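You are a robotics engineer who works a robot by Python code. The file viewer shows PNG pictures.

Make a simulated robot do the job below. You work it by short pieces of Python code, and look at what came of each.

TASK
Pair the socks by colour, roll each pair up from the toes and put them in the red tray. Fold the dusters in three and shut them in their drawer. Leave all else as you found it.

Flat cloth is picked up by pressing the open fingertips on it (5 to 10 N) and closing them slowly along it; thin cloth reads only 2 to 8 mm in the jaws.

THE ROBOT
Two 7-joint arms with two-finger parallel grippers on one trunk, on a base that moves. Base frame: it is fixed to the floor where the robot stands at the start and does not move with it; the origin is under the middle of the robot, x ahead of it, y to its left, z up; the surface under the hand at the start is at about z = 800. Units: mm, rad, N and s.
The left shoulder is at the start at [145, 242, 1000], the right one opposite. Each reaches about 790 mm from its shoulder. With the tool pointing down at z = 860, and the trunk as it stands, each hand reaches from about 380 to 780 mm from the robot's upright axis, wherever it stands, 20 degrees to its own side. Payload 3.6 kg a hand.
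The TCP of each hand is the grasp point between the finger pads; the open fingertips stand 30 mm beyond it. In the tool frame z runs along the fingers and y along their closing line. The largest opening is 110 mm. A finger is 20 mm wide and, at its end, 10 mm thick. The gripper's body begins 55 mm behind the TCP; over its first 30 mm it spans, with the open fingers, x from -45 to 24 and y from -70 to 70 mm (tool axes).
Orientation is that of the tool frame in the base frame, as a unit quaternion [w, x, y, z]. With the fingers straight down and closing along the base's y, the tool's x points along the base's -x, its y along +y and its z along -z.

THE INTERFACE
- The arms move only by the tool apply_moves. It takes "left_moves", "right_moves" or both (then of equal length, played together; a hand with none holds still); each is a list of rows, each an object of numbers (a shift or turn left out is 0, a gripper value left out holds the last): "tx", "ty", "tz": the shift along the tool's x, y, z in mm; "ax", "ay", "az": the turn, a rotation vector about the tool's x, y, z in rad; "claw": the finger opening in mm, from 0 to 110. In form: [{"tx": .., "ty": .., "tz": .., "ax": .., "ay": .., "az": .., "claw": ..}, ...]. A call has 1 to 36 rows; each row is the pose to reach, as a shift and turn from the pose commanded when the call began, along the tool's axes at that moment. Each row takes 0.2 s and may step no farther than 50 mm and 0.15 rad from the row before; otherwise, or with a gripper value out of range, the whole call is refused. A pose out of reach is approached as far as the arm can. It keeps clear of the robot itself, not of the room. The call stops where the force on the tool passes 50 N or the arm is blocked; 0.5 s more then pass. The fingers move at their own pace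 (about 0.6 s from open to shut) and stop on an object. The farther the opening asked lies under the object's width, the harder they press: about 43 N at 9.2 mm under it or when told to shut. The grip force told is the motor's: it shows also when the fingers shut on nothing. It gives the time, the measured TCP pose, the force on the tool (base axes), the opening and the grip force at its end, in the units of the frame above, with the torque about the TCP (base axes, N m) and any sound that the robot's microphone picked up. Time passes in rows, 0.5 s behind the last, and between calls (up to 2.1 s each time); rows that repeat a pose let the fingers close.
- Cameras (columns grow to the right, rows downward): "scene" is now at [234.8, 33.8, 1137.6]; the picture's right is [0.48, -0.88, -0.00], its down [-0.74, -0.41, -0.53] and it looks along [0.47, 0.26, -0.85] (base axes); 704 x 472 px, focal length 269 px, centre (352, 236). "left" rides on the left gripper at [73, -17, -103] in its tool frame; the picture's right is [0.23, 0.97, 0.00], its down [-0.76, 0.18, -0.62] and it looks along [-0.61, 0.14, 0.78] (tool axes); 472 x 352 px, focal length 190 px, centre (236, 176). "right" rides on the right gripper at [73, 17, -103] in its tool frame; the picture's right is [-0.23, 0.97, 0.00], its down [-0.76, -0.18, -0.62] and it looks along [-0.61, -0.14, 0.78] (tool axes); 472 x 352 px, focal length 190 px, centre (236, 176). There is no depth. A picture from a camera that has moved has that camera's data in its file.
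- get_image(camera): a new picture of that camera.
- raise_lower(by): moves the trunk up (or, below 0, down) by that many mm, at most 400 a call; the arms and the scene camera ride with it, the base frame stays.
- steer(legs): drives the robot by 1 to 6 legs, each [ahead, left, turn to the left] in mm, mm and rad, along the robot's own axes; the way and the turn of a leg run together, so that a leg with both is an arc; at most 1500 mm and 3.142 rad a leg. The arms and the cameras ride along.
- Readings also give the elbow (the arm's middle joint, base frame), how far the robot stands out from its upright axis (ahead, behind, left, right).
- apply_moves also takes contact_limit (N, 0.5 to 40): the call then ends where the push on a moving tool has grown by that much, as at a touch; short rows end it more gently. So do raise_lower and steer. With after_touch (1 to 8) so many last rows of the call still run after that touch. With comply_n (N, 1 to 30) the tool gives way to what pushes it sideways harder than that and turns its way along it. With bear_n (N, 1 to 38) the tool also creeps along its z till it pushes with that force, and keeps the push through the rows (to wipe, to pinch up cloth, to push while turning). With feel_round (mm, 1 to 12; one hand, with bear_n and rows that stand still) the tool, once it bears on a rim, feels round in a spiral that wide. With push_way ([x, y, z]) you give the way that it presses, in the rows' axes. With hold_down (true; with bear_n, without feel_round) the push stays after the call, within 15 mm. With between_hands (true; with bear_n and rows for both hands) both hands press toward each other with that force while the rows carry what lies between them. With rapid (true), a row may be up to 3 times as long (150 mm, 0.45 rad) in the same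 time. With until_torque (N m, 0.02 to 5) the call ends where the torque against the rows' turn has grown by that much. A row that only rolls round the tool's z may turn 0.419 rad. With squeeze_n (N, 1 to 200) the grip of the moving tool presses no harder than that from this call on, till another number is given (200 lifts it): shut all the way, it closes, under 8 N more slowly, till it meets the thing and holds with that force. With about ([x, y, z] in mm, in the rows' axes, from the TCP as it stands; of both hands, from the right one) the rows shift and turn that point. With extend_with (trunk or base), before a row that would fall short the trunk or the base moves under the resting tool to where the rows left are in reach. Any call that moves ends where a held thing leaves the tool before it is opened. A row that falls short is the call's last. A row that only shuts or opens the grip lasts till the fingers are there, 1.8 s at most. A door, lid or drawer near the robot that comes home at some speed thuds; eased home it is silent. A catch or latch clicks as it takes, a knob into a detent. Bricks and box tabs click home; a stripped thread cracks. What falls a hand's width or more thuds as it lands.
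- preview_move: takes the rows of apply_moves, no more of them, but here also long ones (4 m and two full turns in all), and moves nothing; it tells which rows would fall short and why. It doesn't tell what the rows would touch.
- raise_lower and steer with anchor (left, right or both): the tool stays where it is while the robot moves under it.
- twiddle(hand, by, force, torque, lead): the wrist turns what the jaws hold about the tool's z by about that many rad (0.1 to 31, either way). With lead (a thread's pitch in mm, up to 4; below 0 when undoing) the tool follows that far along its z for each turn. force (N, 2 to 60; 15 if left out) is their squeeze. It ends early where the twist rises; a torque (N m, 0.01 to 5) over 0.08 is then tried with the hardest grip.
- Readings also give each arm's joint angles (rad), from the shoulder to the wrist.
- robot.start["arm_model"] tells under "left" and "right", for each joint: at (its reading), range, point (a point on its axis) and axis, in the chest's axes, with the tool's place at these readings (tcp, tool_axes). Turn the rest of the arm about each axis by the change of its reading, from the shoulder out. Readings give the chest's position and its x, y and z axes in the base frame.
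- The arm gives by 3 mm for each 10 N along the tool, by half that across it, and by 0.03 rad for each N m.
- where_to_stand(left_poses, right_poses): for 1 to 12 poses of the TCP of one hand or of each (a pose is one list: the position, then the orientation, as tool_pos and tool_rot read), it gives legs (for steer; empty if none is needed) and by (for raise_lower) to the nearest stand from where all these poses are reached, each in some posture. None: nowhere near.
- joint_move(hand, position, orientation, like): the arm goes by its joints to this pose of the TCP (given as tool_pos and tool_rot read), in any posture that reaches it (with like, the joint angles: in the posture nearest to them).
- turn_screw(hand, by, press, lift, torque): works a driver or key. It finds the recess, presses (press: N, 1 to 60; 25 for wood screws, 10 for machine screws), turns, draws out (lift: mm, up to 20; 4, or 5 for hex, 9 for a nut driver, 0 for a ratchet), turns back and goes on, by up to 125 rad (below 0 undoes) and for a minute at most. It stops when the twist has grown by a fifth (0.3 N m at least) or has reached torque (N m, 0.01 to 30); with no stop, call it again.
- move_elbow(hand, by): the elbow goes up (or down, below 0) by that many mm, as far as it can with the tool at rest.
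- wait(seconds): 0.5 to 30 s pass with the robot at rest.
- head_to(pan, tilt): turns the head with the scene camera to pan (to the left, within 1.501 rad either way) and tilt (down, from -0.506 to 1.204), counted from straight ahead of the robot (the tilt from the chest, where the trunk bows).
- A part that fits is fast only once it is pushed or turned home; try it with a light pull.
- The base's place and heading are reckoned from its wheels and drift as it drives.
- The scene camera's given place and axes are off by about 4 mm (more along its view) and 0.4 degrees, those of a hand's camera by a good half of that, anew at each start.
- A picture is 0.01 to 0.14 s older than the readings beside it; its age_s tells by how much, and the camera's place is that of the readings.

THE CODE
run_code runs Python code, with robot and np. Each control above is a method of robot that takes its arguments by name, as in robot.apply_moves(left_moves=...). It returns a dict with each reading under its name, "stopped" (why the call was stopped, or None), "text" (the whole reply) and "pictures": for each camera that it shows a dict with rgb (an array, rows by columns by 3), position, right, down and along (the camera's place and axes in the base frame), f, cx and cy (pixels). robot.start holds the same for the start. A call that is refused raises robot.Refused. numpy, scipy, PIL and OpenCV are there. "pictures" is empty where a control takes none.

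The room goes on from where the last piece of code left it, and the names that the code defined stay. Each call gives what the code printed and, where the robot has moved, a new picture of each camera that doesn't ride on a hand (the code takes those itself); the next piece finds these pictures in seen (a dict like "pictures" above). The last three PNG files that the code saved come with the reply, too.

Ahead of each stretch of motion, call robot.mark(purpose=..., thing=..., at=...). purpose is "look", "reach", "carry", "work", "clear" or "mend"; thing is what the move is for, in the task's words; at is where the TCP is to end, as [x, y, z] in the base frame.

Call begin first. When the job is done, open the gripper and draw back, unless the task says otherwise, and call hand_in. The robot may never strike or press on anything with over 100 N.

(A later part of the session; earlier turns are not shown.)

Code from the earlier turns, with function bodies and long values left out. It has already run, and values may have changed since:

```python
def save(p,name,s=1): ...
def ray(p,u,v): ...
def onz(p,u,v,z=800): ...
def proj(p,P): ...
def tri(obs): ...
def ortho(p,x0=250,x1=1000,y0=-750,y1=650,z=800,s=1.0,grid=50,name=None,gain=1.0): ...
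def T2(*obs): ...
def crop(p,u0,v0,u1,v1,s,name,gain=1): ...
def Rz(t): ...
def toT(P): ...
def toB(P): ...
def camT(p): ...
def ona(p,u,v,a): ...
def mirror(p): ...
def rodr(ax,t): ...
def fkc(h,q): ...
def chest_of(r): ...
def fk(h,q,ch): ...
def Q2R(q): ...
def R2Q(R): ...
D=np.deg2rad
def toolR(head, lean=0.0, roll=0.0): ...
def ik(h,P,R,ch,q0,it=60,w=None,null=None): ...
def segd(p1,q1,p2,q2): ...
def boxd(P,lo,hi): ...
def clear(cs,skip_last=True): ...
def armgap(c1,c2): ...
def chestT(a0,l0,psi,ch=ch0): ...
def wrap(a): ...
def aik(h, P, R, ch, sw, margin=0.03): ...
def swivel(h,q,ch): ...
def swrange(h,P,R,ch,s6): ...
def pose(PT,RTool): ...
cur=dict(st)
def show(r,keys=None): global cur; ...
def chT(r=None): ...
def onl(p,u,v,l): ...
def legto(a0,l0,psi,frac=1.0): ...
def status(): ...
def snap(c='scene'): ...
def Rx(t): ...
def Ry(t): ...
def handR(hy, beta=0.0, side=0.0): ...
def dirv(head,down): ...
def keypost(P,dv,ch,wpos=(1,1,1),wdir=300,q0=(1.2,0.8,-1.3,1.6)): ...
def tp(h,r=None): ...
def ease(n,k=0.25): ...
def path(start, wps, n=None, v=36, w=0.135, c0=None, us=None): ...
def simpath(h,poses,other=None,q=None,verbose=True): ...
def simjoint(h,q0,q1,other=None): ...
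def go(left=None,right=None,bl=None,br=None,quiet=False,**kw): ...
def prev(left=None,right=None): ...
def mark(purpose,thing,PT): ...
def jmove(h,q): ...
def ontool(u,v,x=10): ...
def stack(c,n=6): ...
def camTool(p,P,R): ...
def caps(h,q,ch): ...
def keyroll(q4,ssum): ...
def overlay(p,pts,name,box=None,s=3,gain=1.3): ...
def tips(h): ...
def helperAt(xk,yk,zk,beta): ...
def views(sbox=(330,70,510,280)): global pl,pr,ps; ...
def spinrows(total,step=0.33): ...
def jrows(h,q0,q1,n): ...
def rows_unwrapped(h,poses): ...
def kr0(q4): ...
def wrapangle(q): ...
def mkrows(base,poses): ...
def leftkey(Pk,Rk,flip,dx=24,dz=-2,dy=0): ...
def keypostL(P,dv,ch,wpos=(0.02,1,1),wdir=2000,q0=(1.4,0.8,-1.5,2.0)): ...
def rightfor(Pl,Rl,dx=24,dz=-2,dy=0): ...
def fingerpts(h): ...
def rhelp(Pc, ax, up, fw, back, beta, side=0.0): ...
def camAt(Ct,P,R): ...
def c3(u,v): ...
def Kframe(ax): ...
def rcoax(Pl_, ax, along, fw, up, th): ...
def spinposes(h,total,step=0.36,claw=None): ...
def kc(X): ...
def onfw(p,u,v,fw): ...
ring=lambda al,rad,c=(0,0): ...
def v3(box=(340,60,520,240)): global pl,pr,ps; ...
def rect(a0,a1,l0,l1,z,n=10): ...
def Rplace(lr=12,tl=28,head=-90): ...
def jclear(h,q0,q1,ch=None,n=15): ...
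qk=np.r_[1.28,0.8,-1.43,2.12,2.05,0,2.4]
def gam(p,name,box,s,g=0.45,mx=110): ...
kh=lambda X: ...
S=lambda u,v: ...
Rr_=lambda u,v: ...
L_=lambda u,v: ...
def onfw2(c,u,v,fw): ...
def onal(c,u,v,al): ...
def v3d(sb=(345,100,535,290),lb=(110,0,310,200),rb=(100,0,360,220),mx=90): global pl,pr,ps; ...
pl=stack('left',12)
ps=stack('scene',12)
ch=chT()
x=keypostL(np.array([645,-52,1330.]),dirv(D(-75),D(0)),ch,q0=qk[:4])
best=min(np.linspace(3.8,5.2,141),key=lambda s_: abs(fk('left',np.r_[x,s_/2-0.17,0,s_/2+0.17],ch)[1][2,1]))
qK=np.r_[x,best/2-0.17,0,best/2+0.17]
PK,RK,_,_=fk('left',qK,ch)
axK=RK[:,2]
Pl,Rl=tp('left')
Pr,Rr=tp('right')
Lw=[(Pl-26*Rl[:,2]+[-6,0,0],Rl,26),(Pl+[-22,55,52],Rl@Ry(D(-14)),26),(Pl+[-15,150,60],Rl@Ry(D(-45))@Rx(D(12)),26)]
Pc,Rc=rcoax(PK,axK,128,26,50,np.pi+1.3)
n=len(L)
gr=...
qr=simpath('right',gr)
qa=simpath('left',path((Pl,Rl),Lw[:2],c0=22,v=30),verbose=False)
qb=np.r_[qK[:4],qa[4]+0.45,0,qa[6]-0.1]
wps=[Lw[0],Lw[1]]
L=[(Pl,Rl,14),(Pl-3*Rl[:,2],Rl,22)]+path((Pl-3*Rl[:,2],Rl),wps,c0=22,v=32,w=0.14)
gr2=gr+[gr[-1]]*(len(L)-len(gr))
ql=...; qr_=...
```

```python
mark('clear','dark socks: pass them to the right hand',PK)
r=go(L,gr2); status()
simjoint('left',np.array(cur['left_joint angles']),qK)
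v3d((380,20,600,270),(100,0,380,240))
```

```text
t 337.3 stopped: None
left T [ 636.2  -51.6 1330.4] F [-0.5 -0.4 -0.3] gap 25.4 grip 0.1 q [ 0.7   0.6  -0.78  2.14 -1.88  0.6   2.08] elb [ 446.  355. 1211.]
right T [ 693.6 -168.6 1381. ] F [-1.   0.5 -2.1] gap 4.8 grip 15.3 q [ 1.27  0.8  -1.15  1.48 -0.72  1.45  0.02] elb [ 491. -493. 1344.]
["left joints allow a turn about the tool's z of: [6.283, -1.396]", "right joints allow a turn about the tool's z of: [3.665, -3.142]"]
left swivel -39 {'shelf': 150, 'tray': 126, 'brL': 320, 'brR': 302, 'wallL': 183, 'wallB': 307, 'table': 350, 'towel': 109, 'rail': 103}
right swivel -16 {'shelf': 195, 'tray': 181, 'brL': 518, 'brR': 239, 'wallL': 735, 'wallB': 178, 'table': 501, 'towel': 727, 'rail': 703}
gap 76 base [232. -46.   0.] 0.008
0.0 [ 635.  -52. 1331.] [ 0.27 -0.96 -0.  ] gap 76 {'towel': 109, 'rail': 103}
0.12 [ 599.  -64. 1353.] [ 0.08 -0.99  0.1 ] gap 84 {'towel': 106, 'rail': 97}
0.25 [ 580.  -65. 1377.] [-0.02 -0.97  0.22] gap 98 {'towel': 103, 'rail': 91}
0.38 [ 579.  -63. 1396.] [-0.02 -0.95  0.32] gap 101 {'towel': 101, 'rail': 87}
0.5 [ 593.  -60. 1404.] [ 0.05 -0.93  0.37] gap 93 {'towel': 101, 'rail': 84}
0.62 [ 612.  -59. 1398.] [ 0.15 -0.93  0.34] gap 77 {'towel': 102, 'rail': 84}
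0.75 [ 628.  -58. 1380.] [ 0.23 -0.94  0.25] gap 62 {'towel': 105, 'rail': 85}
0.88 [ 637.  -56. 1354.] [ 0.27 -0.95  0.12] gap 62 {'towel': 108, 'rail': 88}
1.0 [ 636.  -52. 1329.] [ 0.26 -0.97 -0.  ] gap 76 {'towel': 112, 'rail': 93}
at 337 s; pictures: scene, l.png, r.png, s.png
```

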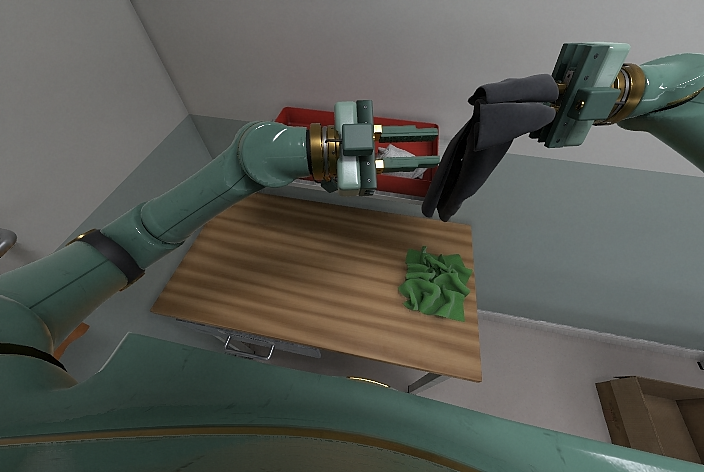

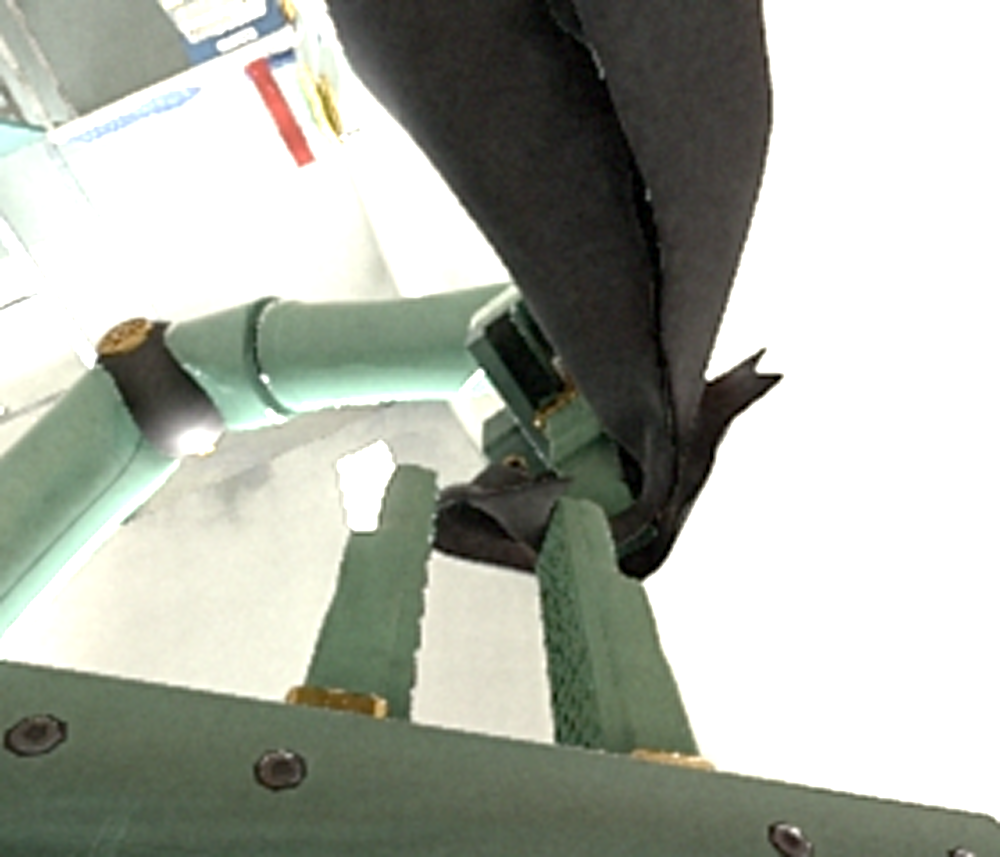

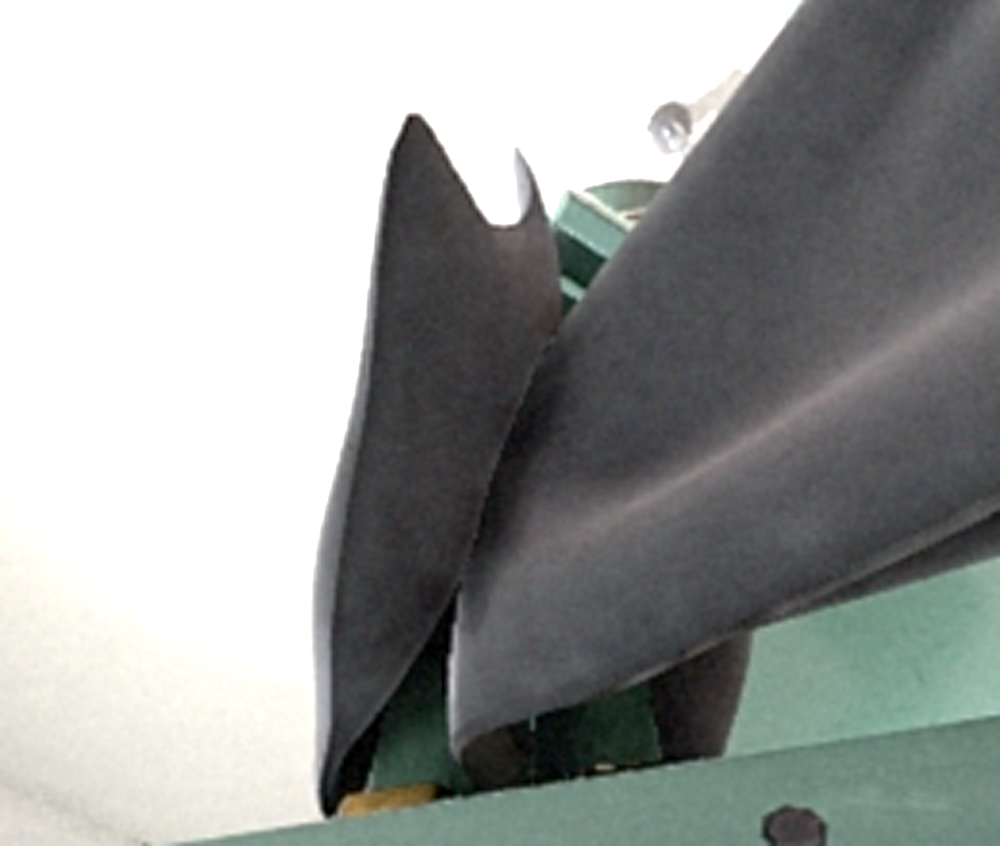

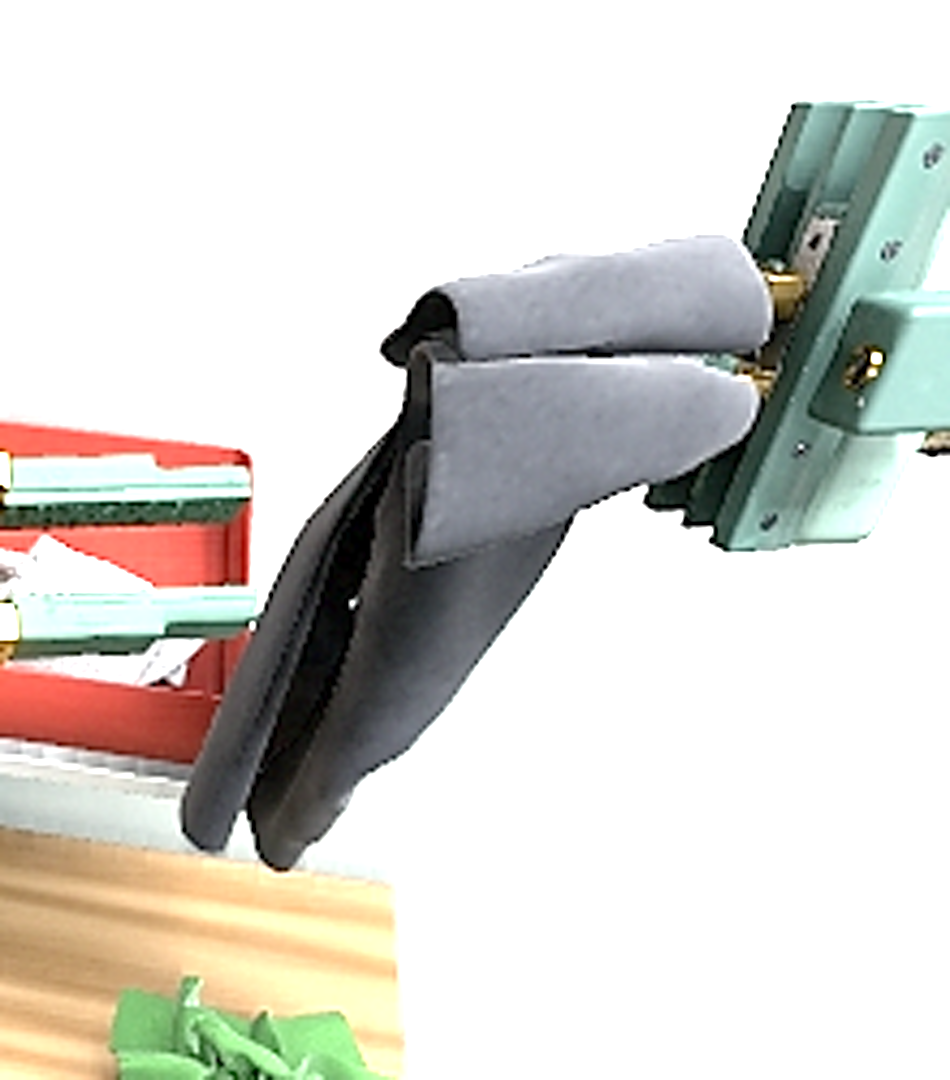

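```python
pl=stack('left',12); ps=stack('scene',12); pr=stack('right',12)
gam(pl,'l.png',(205,90,330,180),9,1.0,50); gam(ps,'s.png',(455,65,575,165),9,1.2,95); gam(pr,'r.png',(170,130,320,225),7,1.0,70)
```

```text
at 337 s; pictures: l.png, s.png, r.png
```

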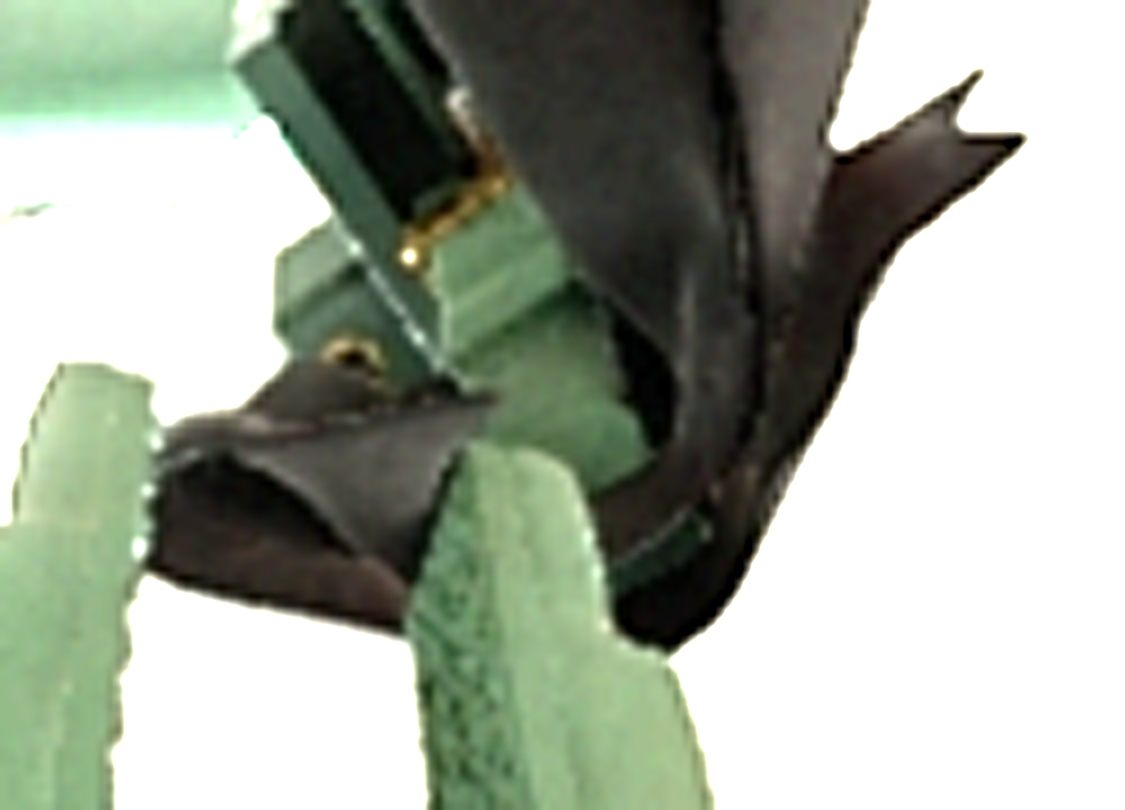

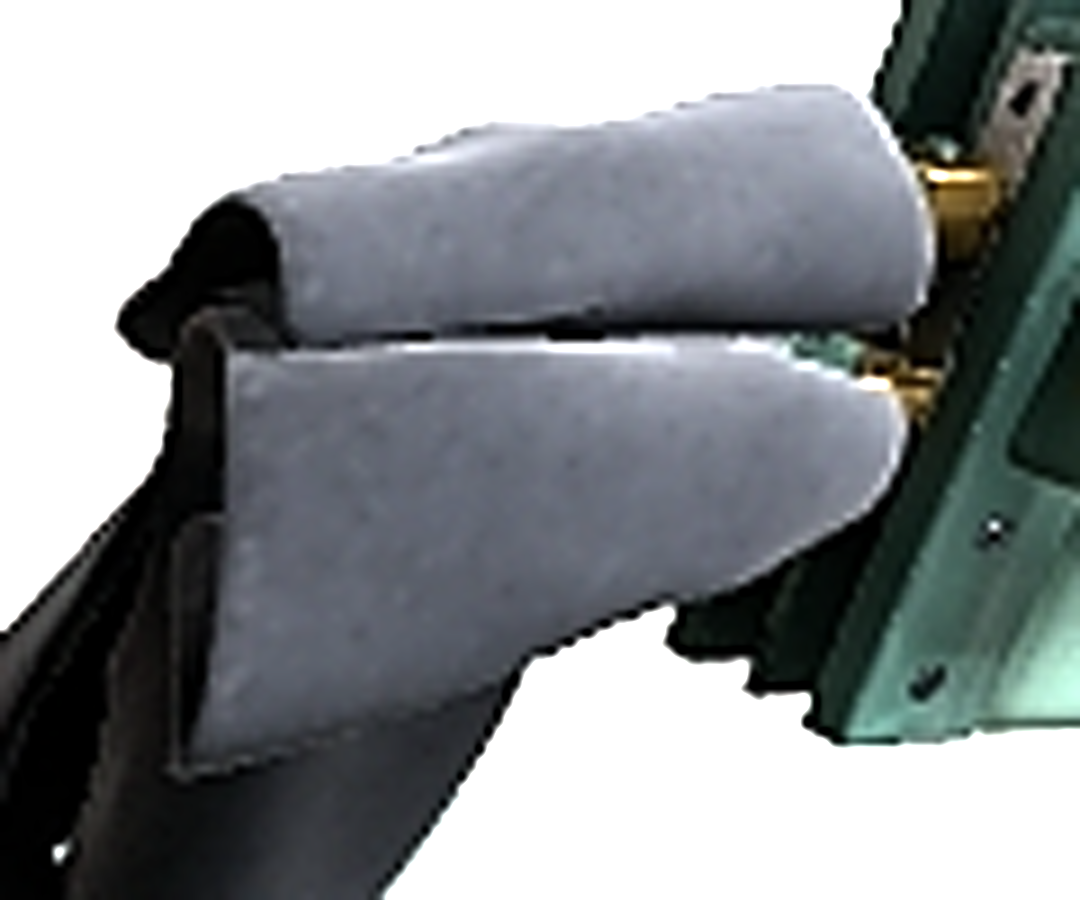

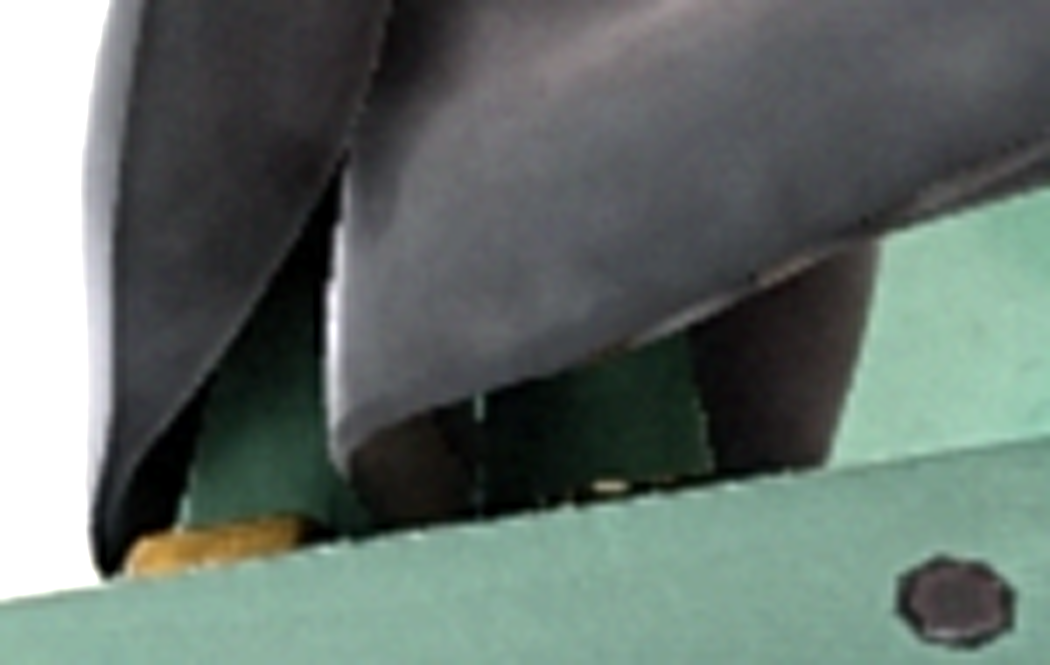

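```python
Pr,Rr=tp('right')
ang=[0.15,0.4,0.7,0.95,1.15,1.3,1.45,1.6,1.78,1.95,2.1,2.2,2.25]
cw=[None,None,None,11,11,11,11,11,2,2,2,2,2]
gr=[(Pr,Rr@Rz(-a_),c) for a_,c in zip(ang,cw)]
mark('mend','dark socks: bring both toe ends to one side',Pr)
if 'every row' in prev(None,gr):
    r=go(None,gr)
    v3d((420,20,620,250),(150,20,370,220))
```

```text
preview: every row is in reach
t 340.4 stopped: None
left T [ 635.9  -51.8 1330.2] F [-0.4 -0.2 -0.2] gap 25.4 grip 0.0 q [ 0.7   0.6  -0.78  2.14 -1.88  0.6   2.08] elb [ 446.  355. 1211.]
right T [ 694.1 -168.9 1381.2] F [-1.   0.7 -2.1] gap 4.8 grip 15.6 q [ 1.04  0.68 -0.75  1.47 -1.06  1.58 -2.07] elb [ 492. -467. 1292.]
["right joints allow a turn about the tool's z of: [5.934, -0.873]"]
at 341 s; pictures: scene, l.png, r.png, s.png
```

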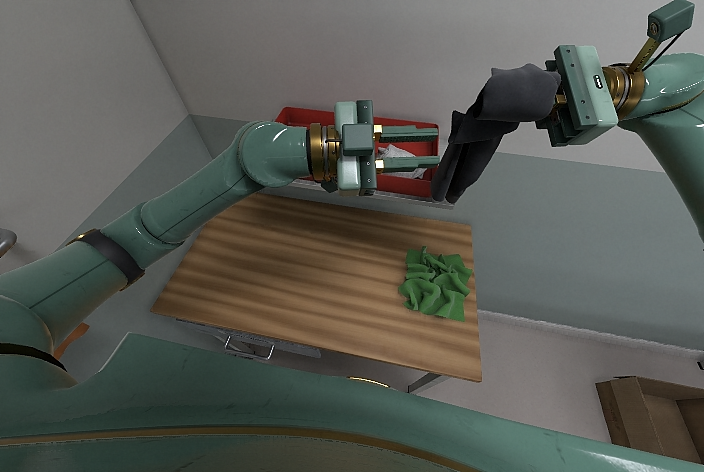

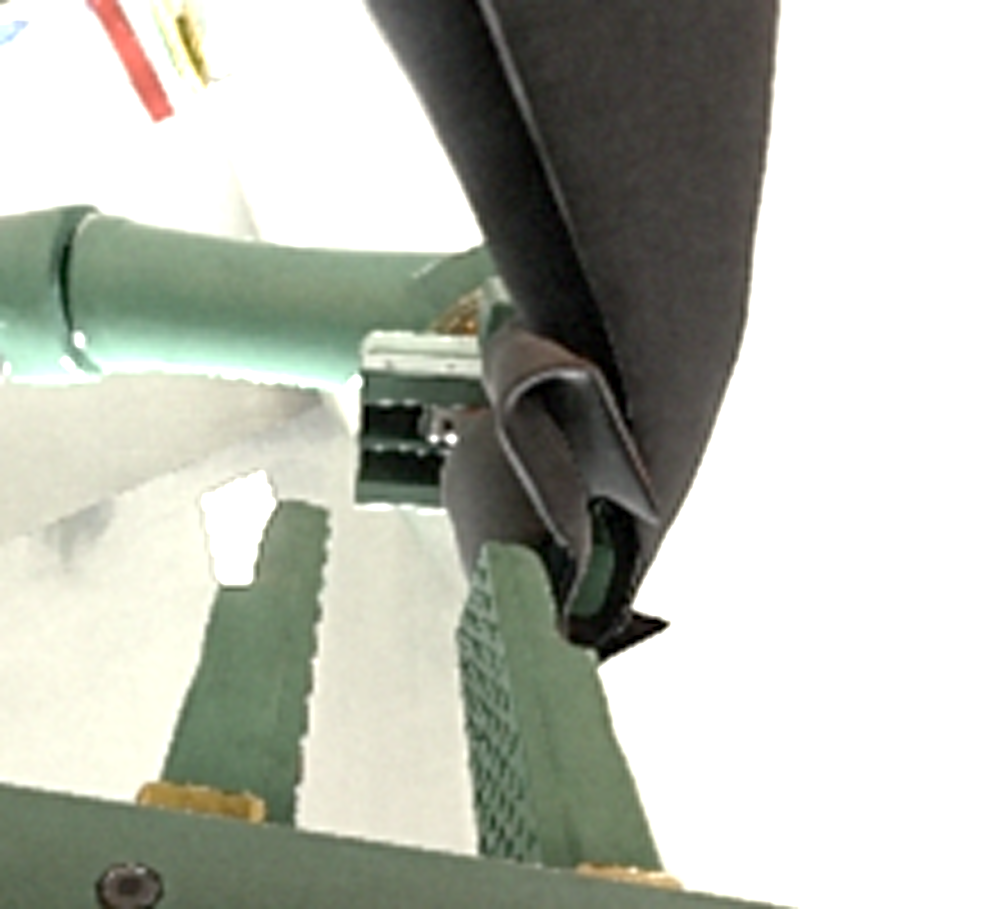

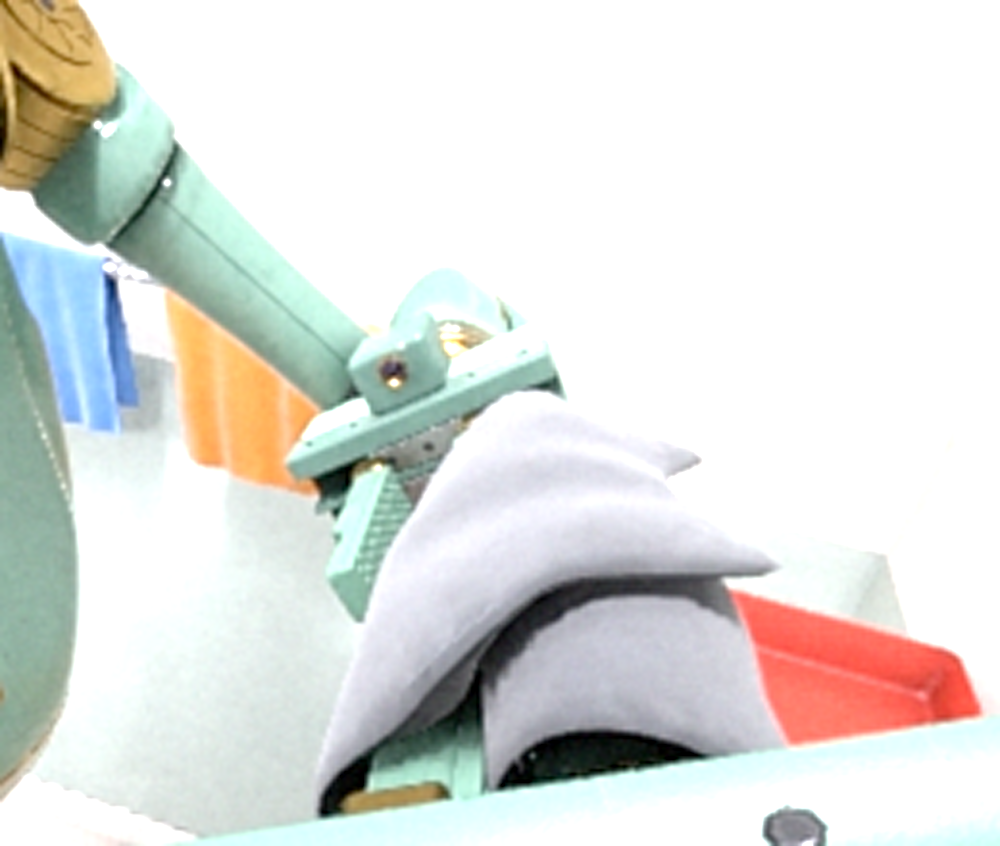

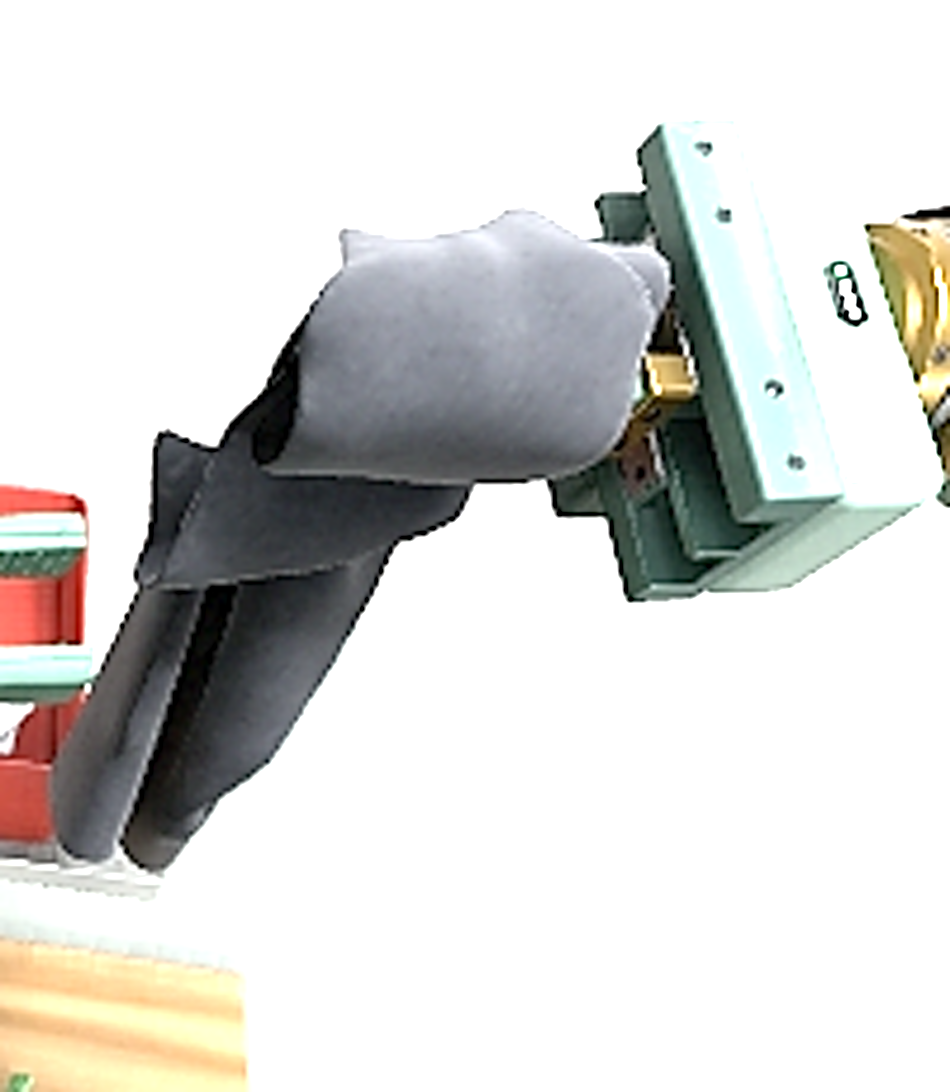

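```python
Pr,Rr=tp('right')
gr=[(Pr,Rr@Rz(-a_),None) for a_ in (0.2,0.48,0.72,0.8)]
if 'every row' in prev(None,gr):
    r=go(None,gr)
    v3d((420,20,620,250),(150,20,370,220))
```

```text
preview: every row is in reach
t 342.2 stopped: None
left T [ 636.   -51.7 1330.2] F [-0.5 -0.3 -0.1] gap 25.4 grip 0.0 q [ 0.7   0.6  -0.78  2.14 -1.88  0.6   2.08] elb [ 446.  355. 1211.]
right T [ 693.4 -168.8 1380.8] F [-0.8  0.9 -2.1] gap 4.8 grip 15.5 q [ 0.99  0.63 -0.65  1.47 -1.16  1.62 -2.83] elb [ 492. -458. 1278.]
["right joints allow a turn about the tool's z of: [6.283, -0.175]"]
at 344 s; pictures: scene, l.png, r.png, s.png
```

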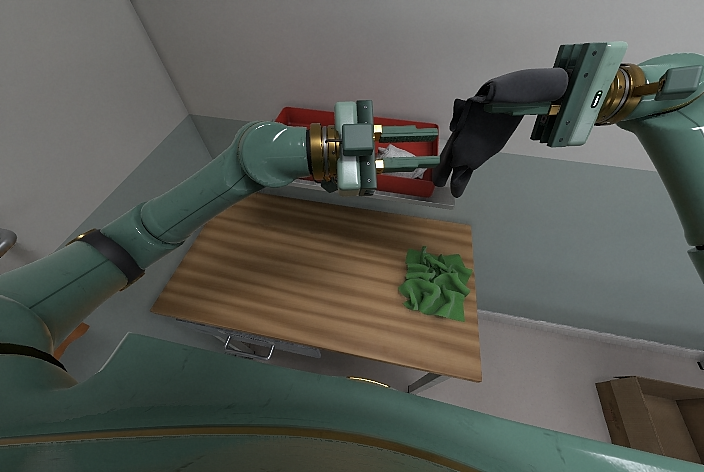

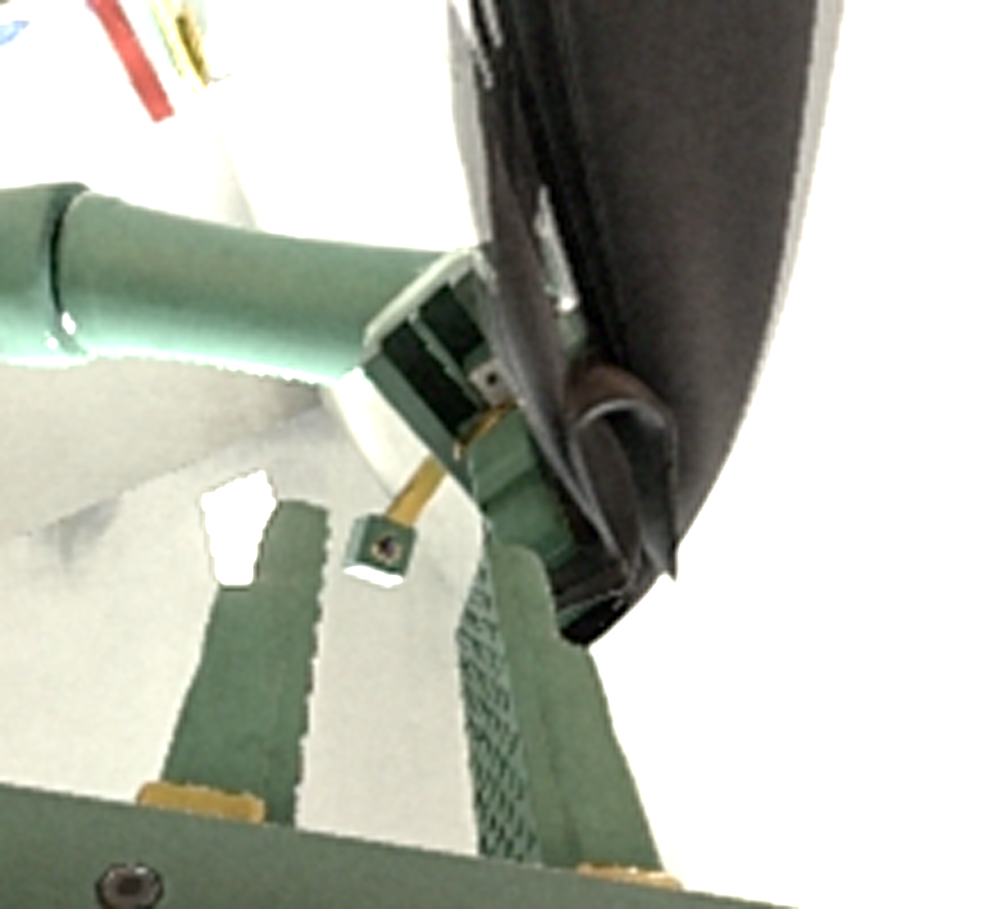

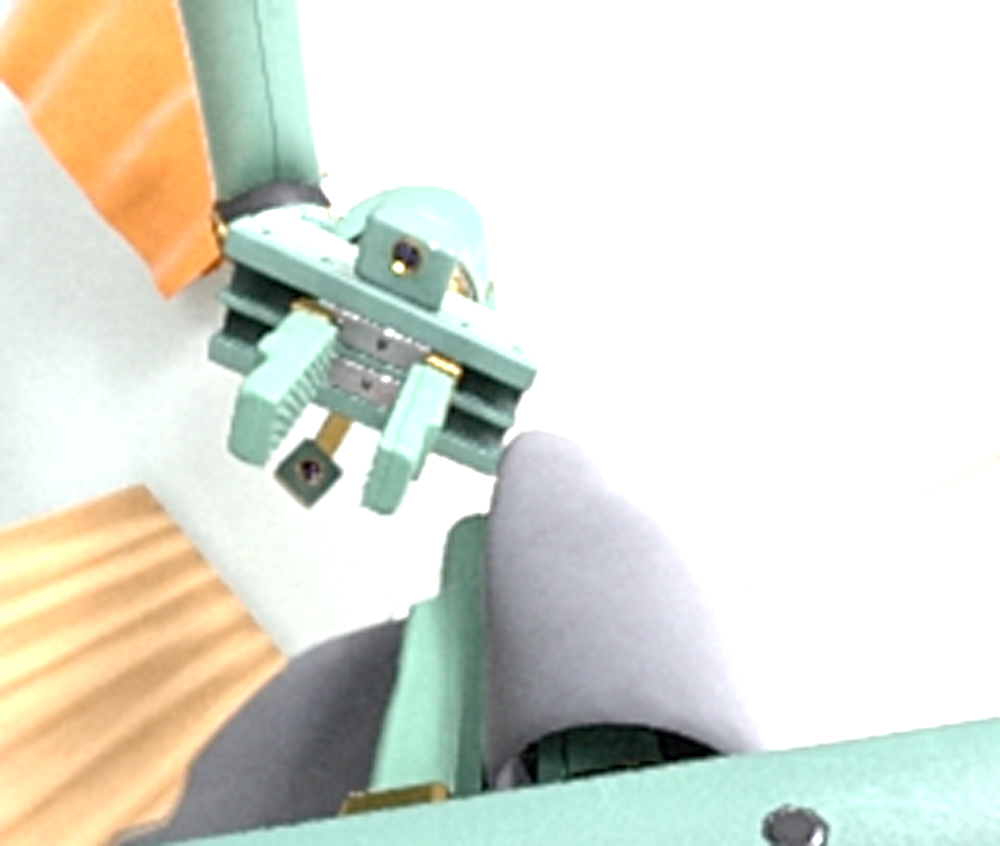

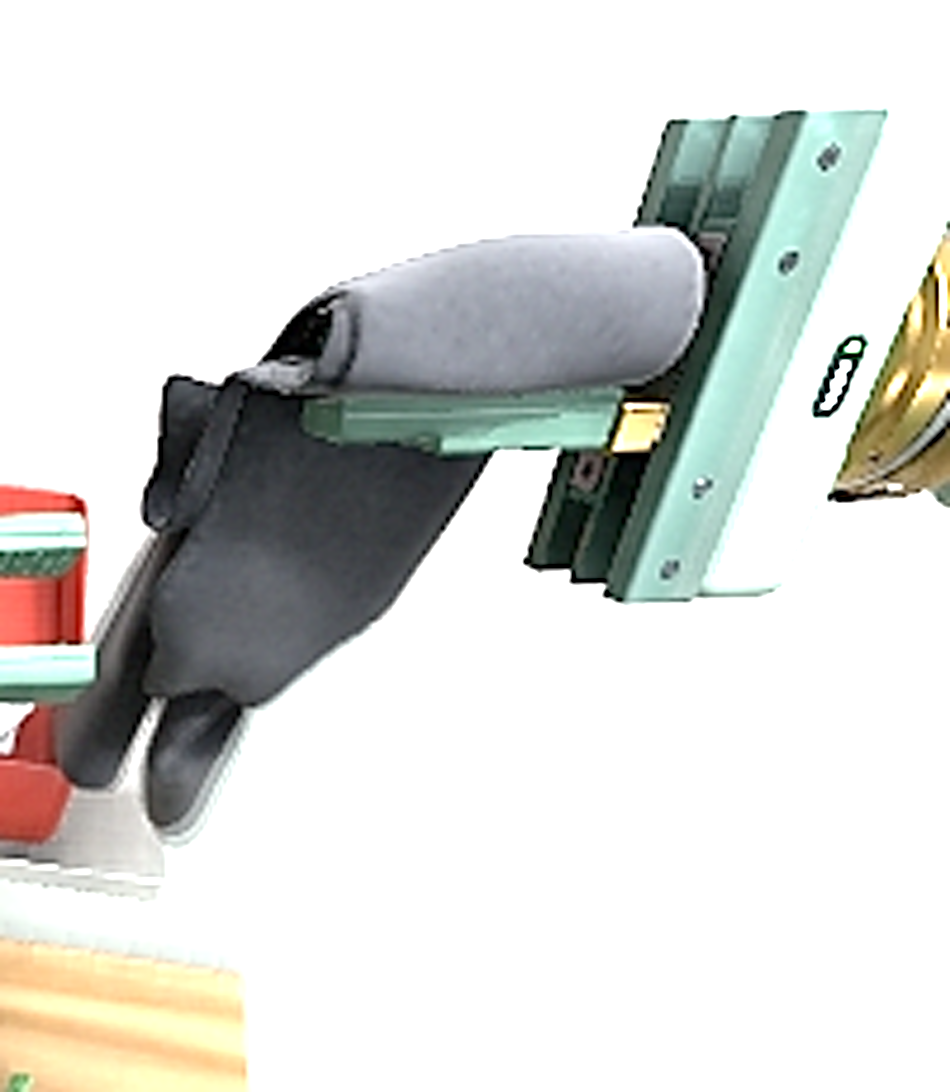

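```python
Pr,Rr=tp('right')
gr=[(Pr,Rr@Rz(3.0*s_),None) for s_ in ease(11,0.2)]
if 'every row' in prev(None,gr):
    r=go(None,gr)
    v3d((420,20,620,250),(150,20,370,220))
```

```text
preview: every row is in reach
t 347.4 stopped: None
left T [ 635.8  -51.8 1330.2] F [-0.5 -0.6  0.1] gap 25.4 grip 0.1 q [ 0.7   0.6  -0.78  2.14 -1.88  0.6   2.08] elb [ 446.  355. 1211.]
right T [ 694.  -168.3 1380.8] F [-1.   1.2 -2.2] gap 4.8 grip 15.0 q [ 1.26  0.79 -1.13  1.47 -0.73  1.45 -0.02] elb [ 491. -491. 1341.]
["right joints allow a turn about the tool's z of: [3.84, -3.142]"]
at 349 s; pictures: scene, l.png, r.png, s.png
```

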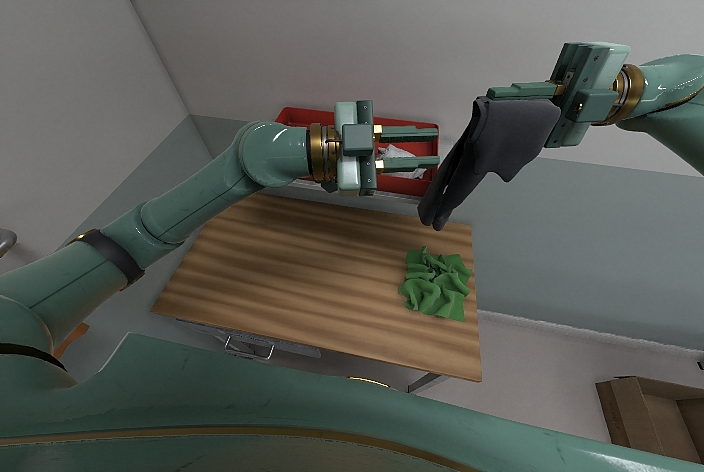

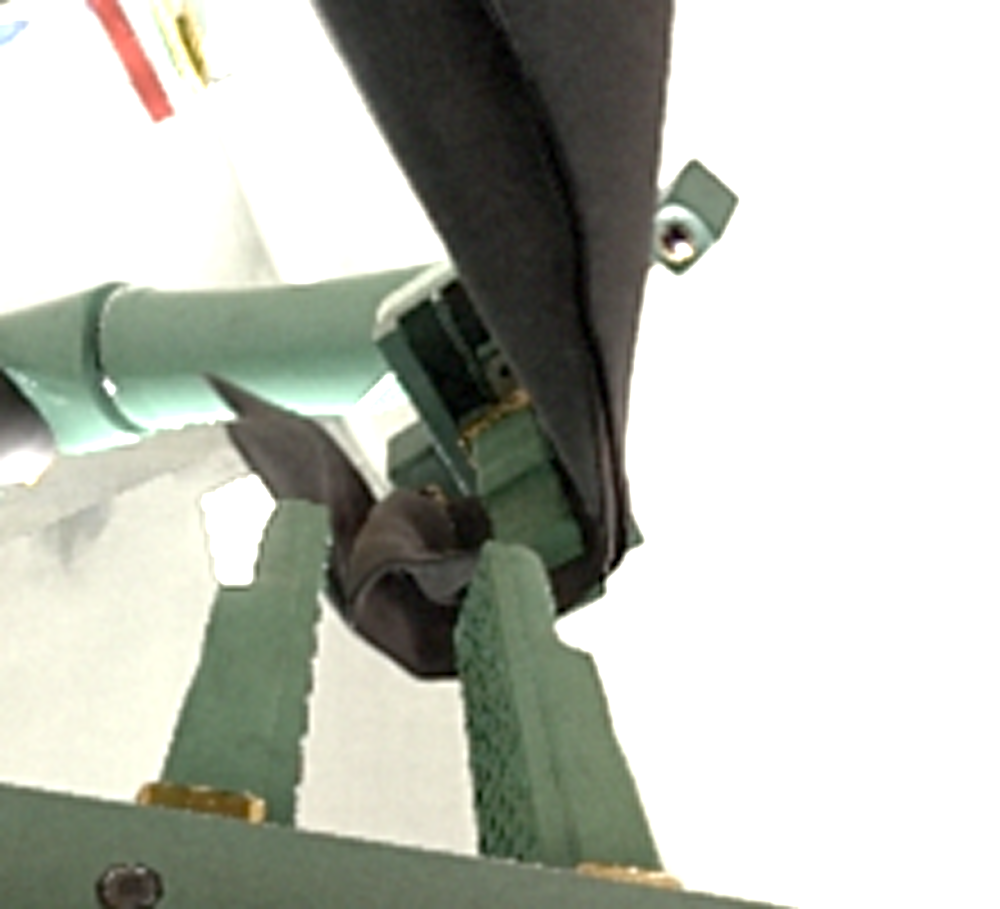

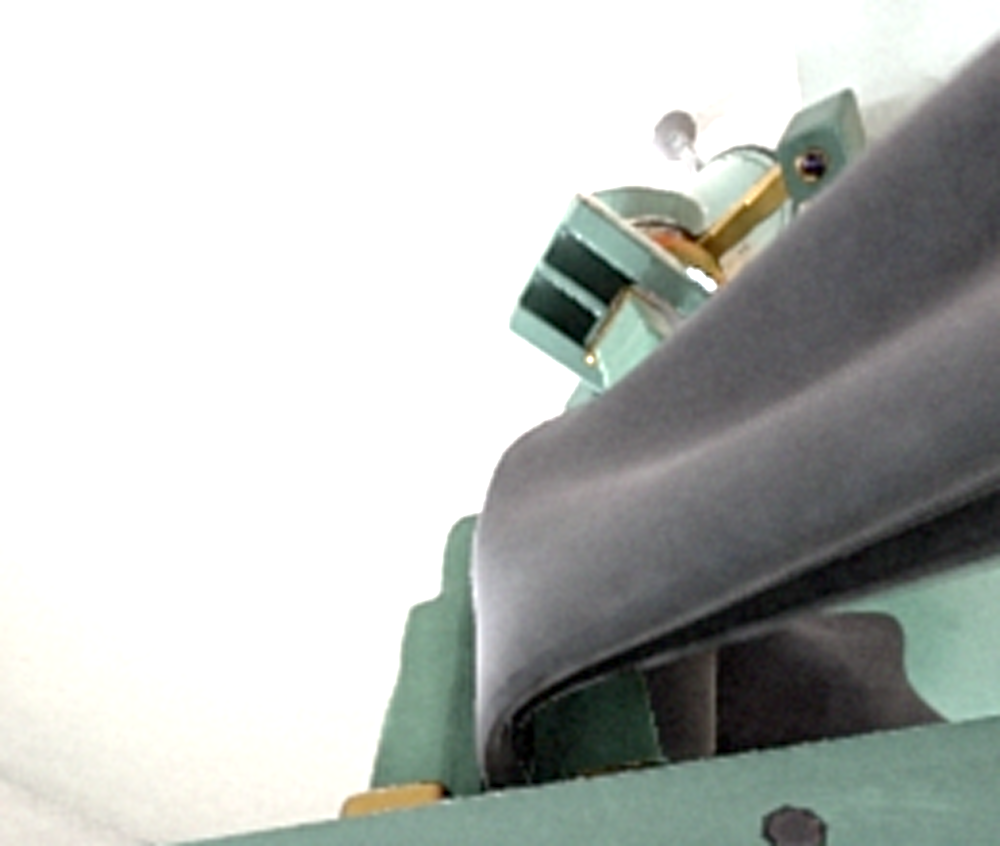

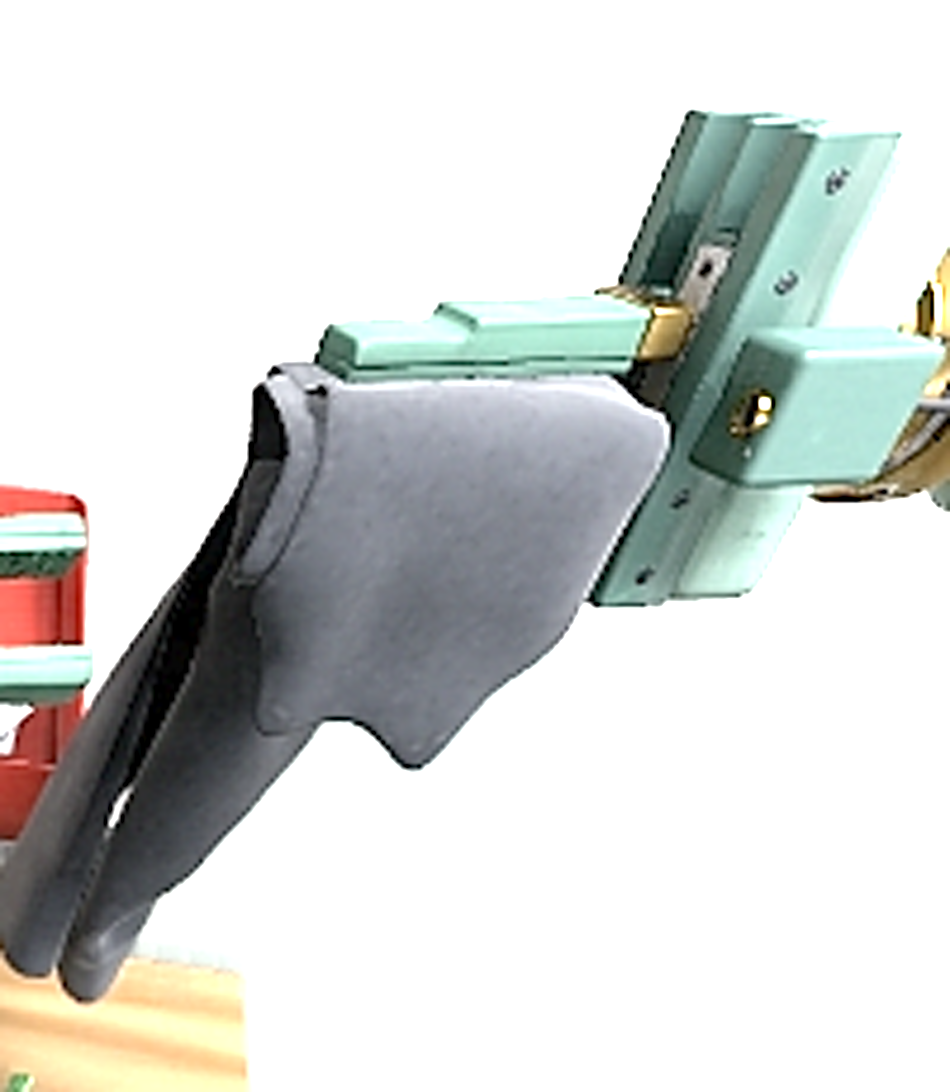

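```python
mark('reach','dark socks: toe tips',PK)
r=jmove('left',qK); status()
Pr,Rr=tp('right'); Pl,Rl=tp('left'); ax=Rl[:,2]; K=Kframe(ax)
Pa,Ra=rcoax(Pl,ax,116,20,34,np.pi+2.45)
gr=path((Pr,Rr),[(Pa,Ra,None)],w=0.148)
print(len(gr))
if not r['stopped'] and 'every row' in prev(None,gr):
    go([(Pl,Rl,30)],gr)
    v3d((420,40,620,250),(150,0,370,200))
```

```text
t 353.5 stopped: None
left T [ 636.1  -52.3 1329.7] F [-0.2 -0.6 -0.1] gap 25.4 grip 0.0 q [ 1.29  0.81 -1.5   2.14  2.02  0.01  2.44] elb [ 486.  403. 1341.]
right T [ 693.7 -168.5 1380.7] F [-0.9  0.5 -2.2] gap 4.8 grip 14.4 q [ 1.26  0.8  -1.13  1.47 -0.73  1.45 -0.02] elb [ 491. -491. 1341.]
left swivel -6 {'shelf': 183, 'tray': 149, 'brL': 323, 'brR': 301, 'wallL': 135, 'wallB': 299, 'table': 470, 'towel': 114, 'rail': 96}
right swivel -17 {'shelf': 193, 'tray': 180, 'brL': 518, 'brR': 241, 'wallL': 736, 'wallB': 176, 'table': 501, 'towel': 728, 'rail': 704}
gap 77 base [232. -46.   0.] 0.008
10
preview: every row is in reach
t 356.0 stopped: None
left T [ 636.6  -51.2 1329.9] F [-0.3 -0.6 -0.2] gap 30.6 grip 0.2 q [ 1.29  0.82 -1.49  2.14  2.02  0.01  2.44] elb [ 486.  403. 1340.]
right T [ 685.8 -159.3 1363.6] F [-0.7  0.8 -2. ] gap 4.8 grip 14.7 q [ 1.09  0.74 -0.92  1.51 -0.91  1.47 -1.04] elb [ 487. -480. 1304.]
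["left joints allow a turn about the tool's z of: [6.283, -1.396]", "right joints allow a turn about the tool's z of: [4.887, -2.094]"]
at 357 s; pictures: scene, l.png, r.png, s.png
```

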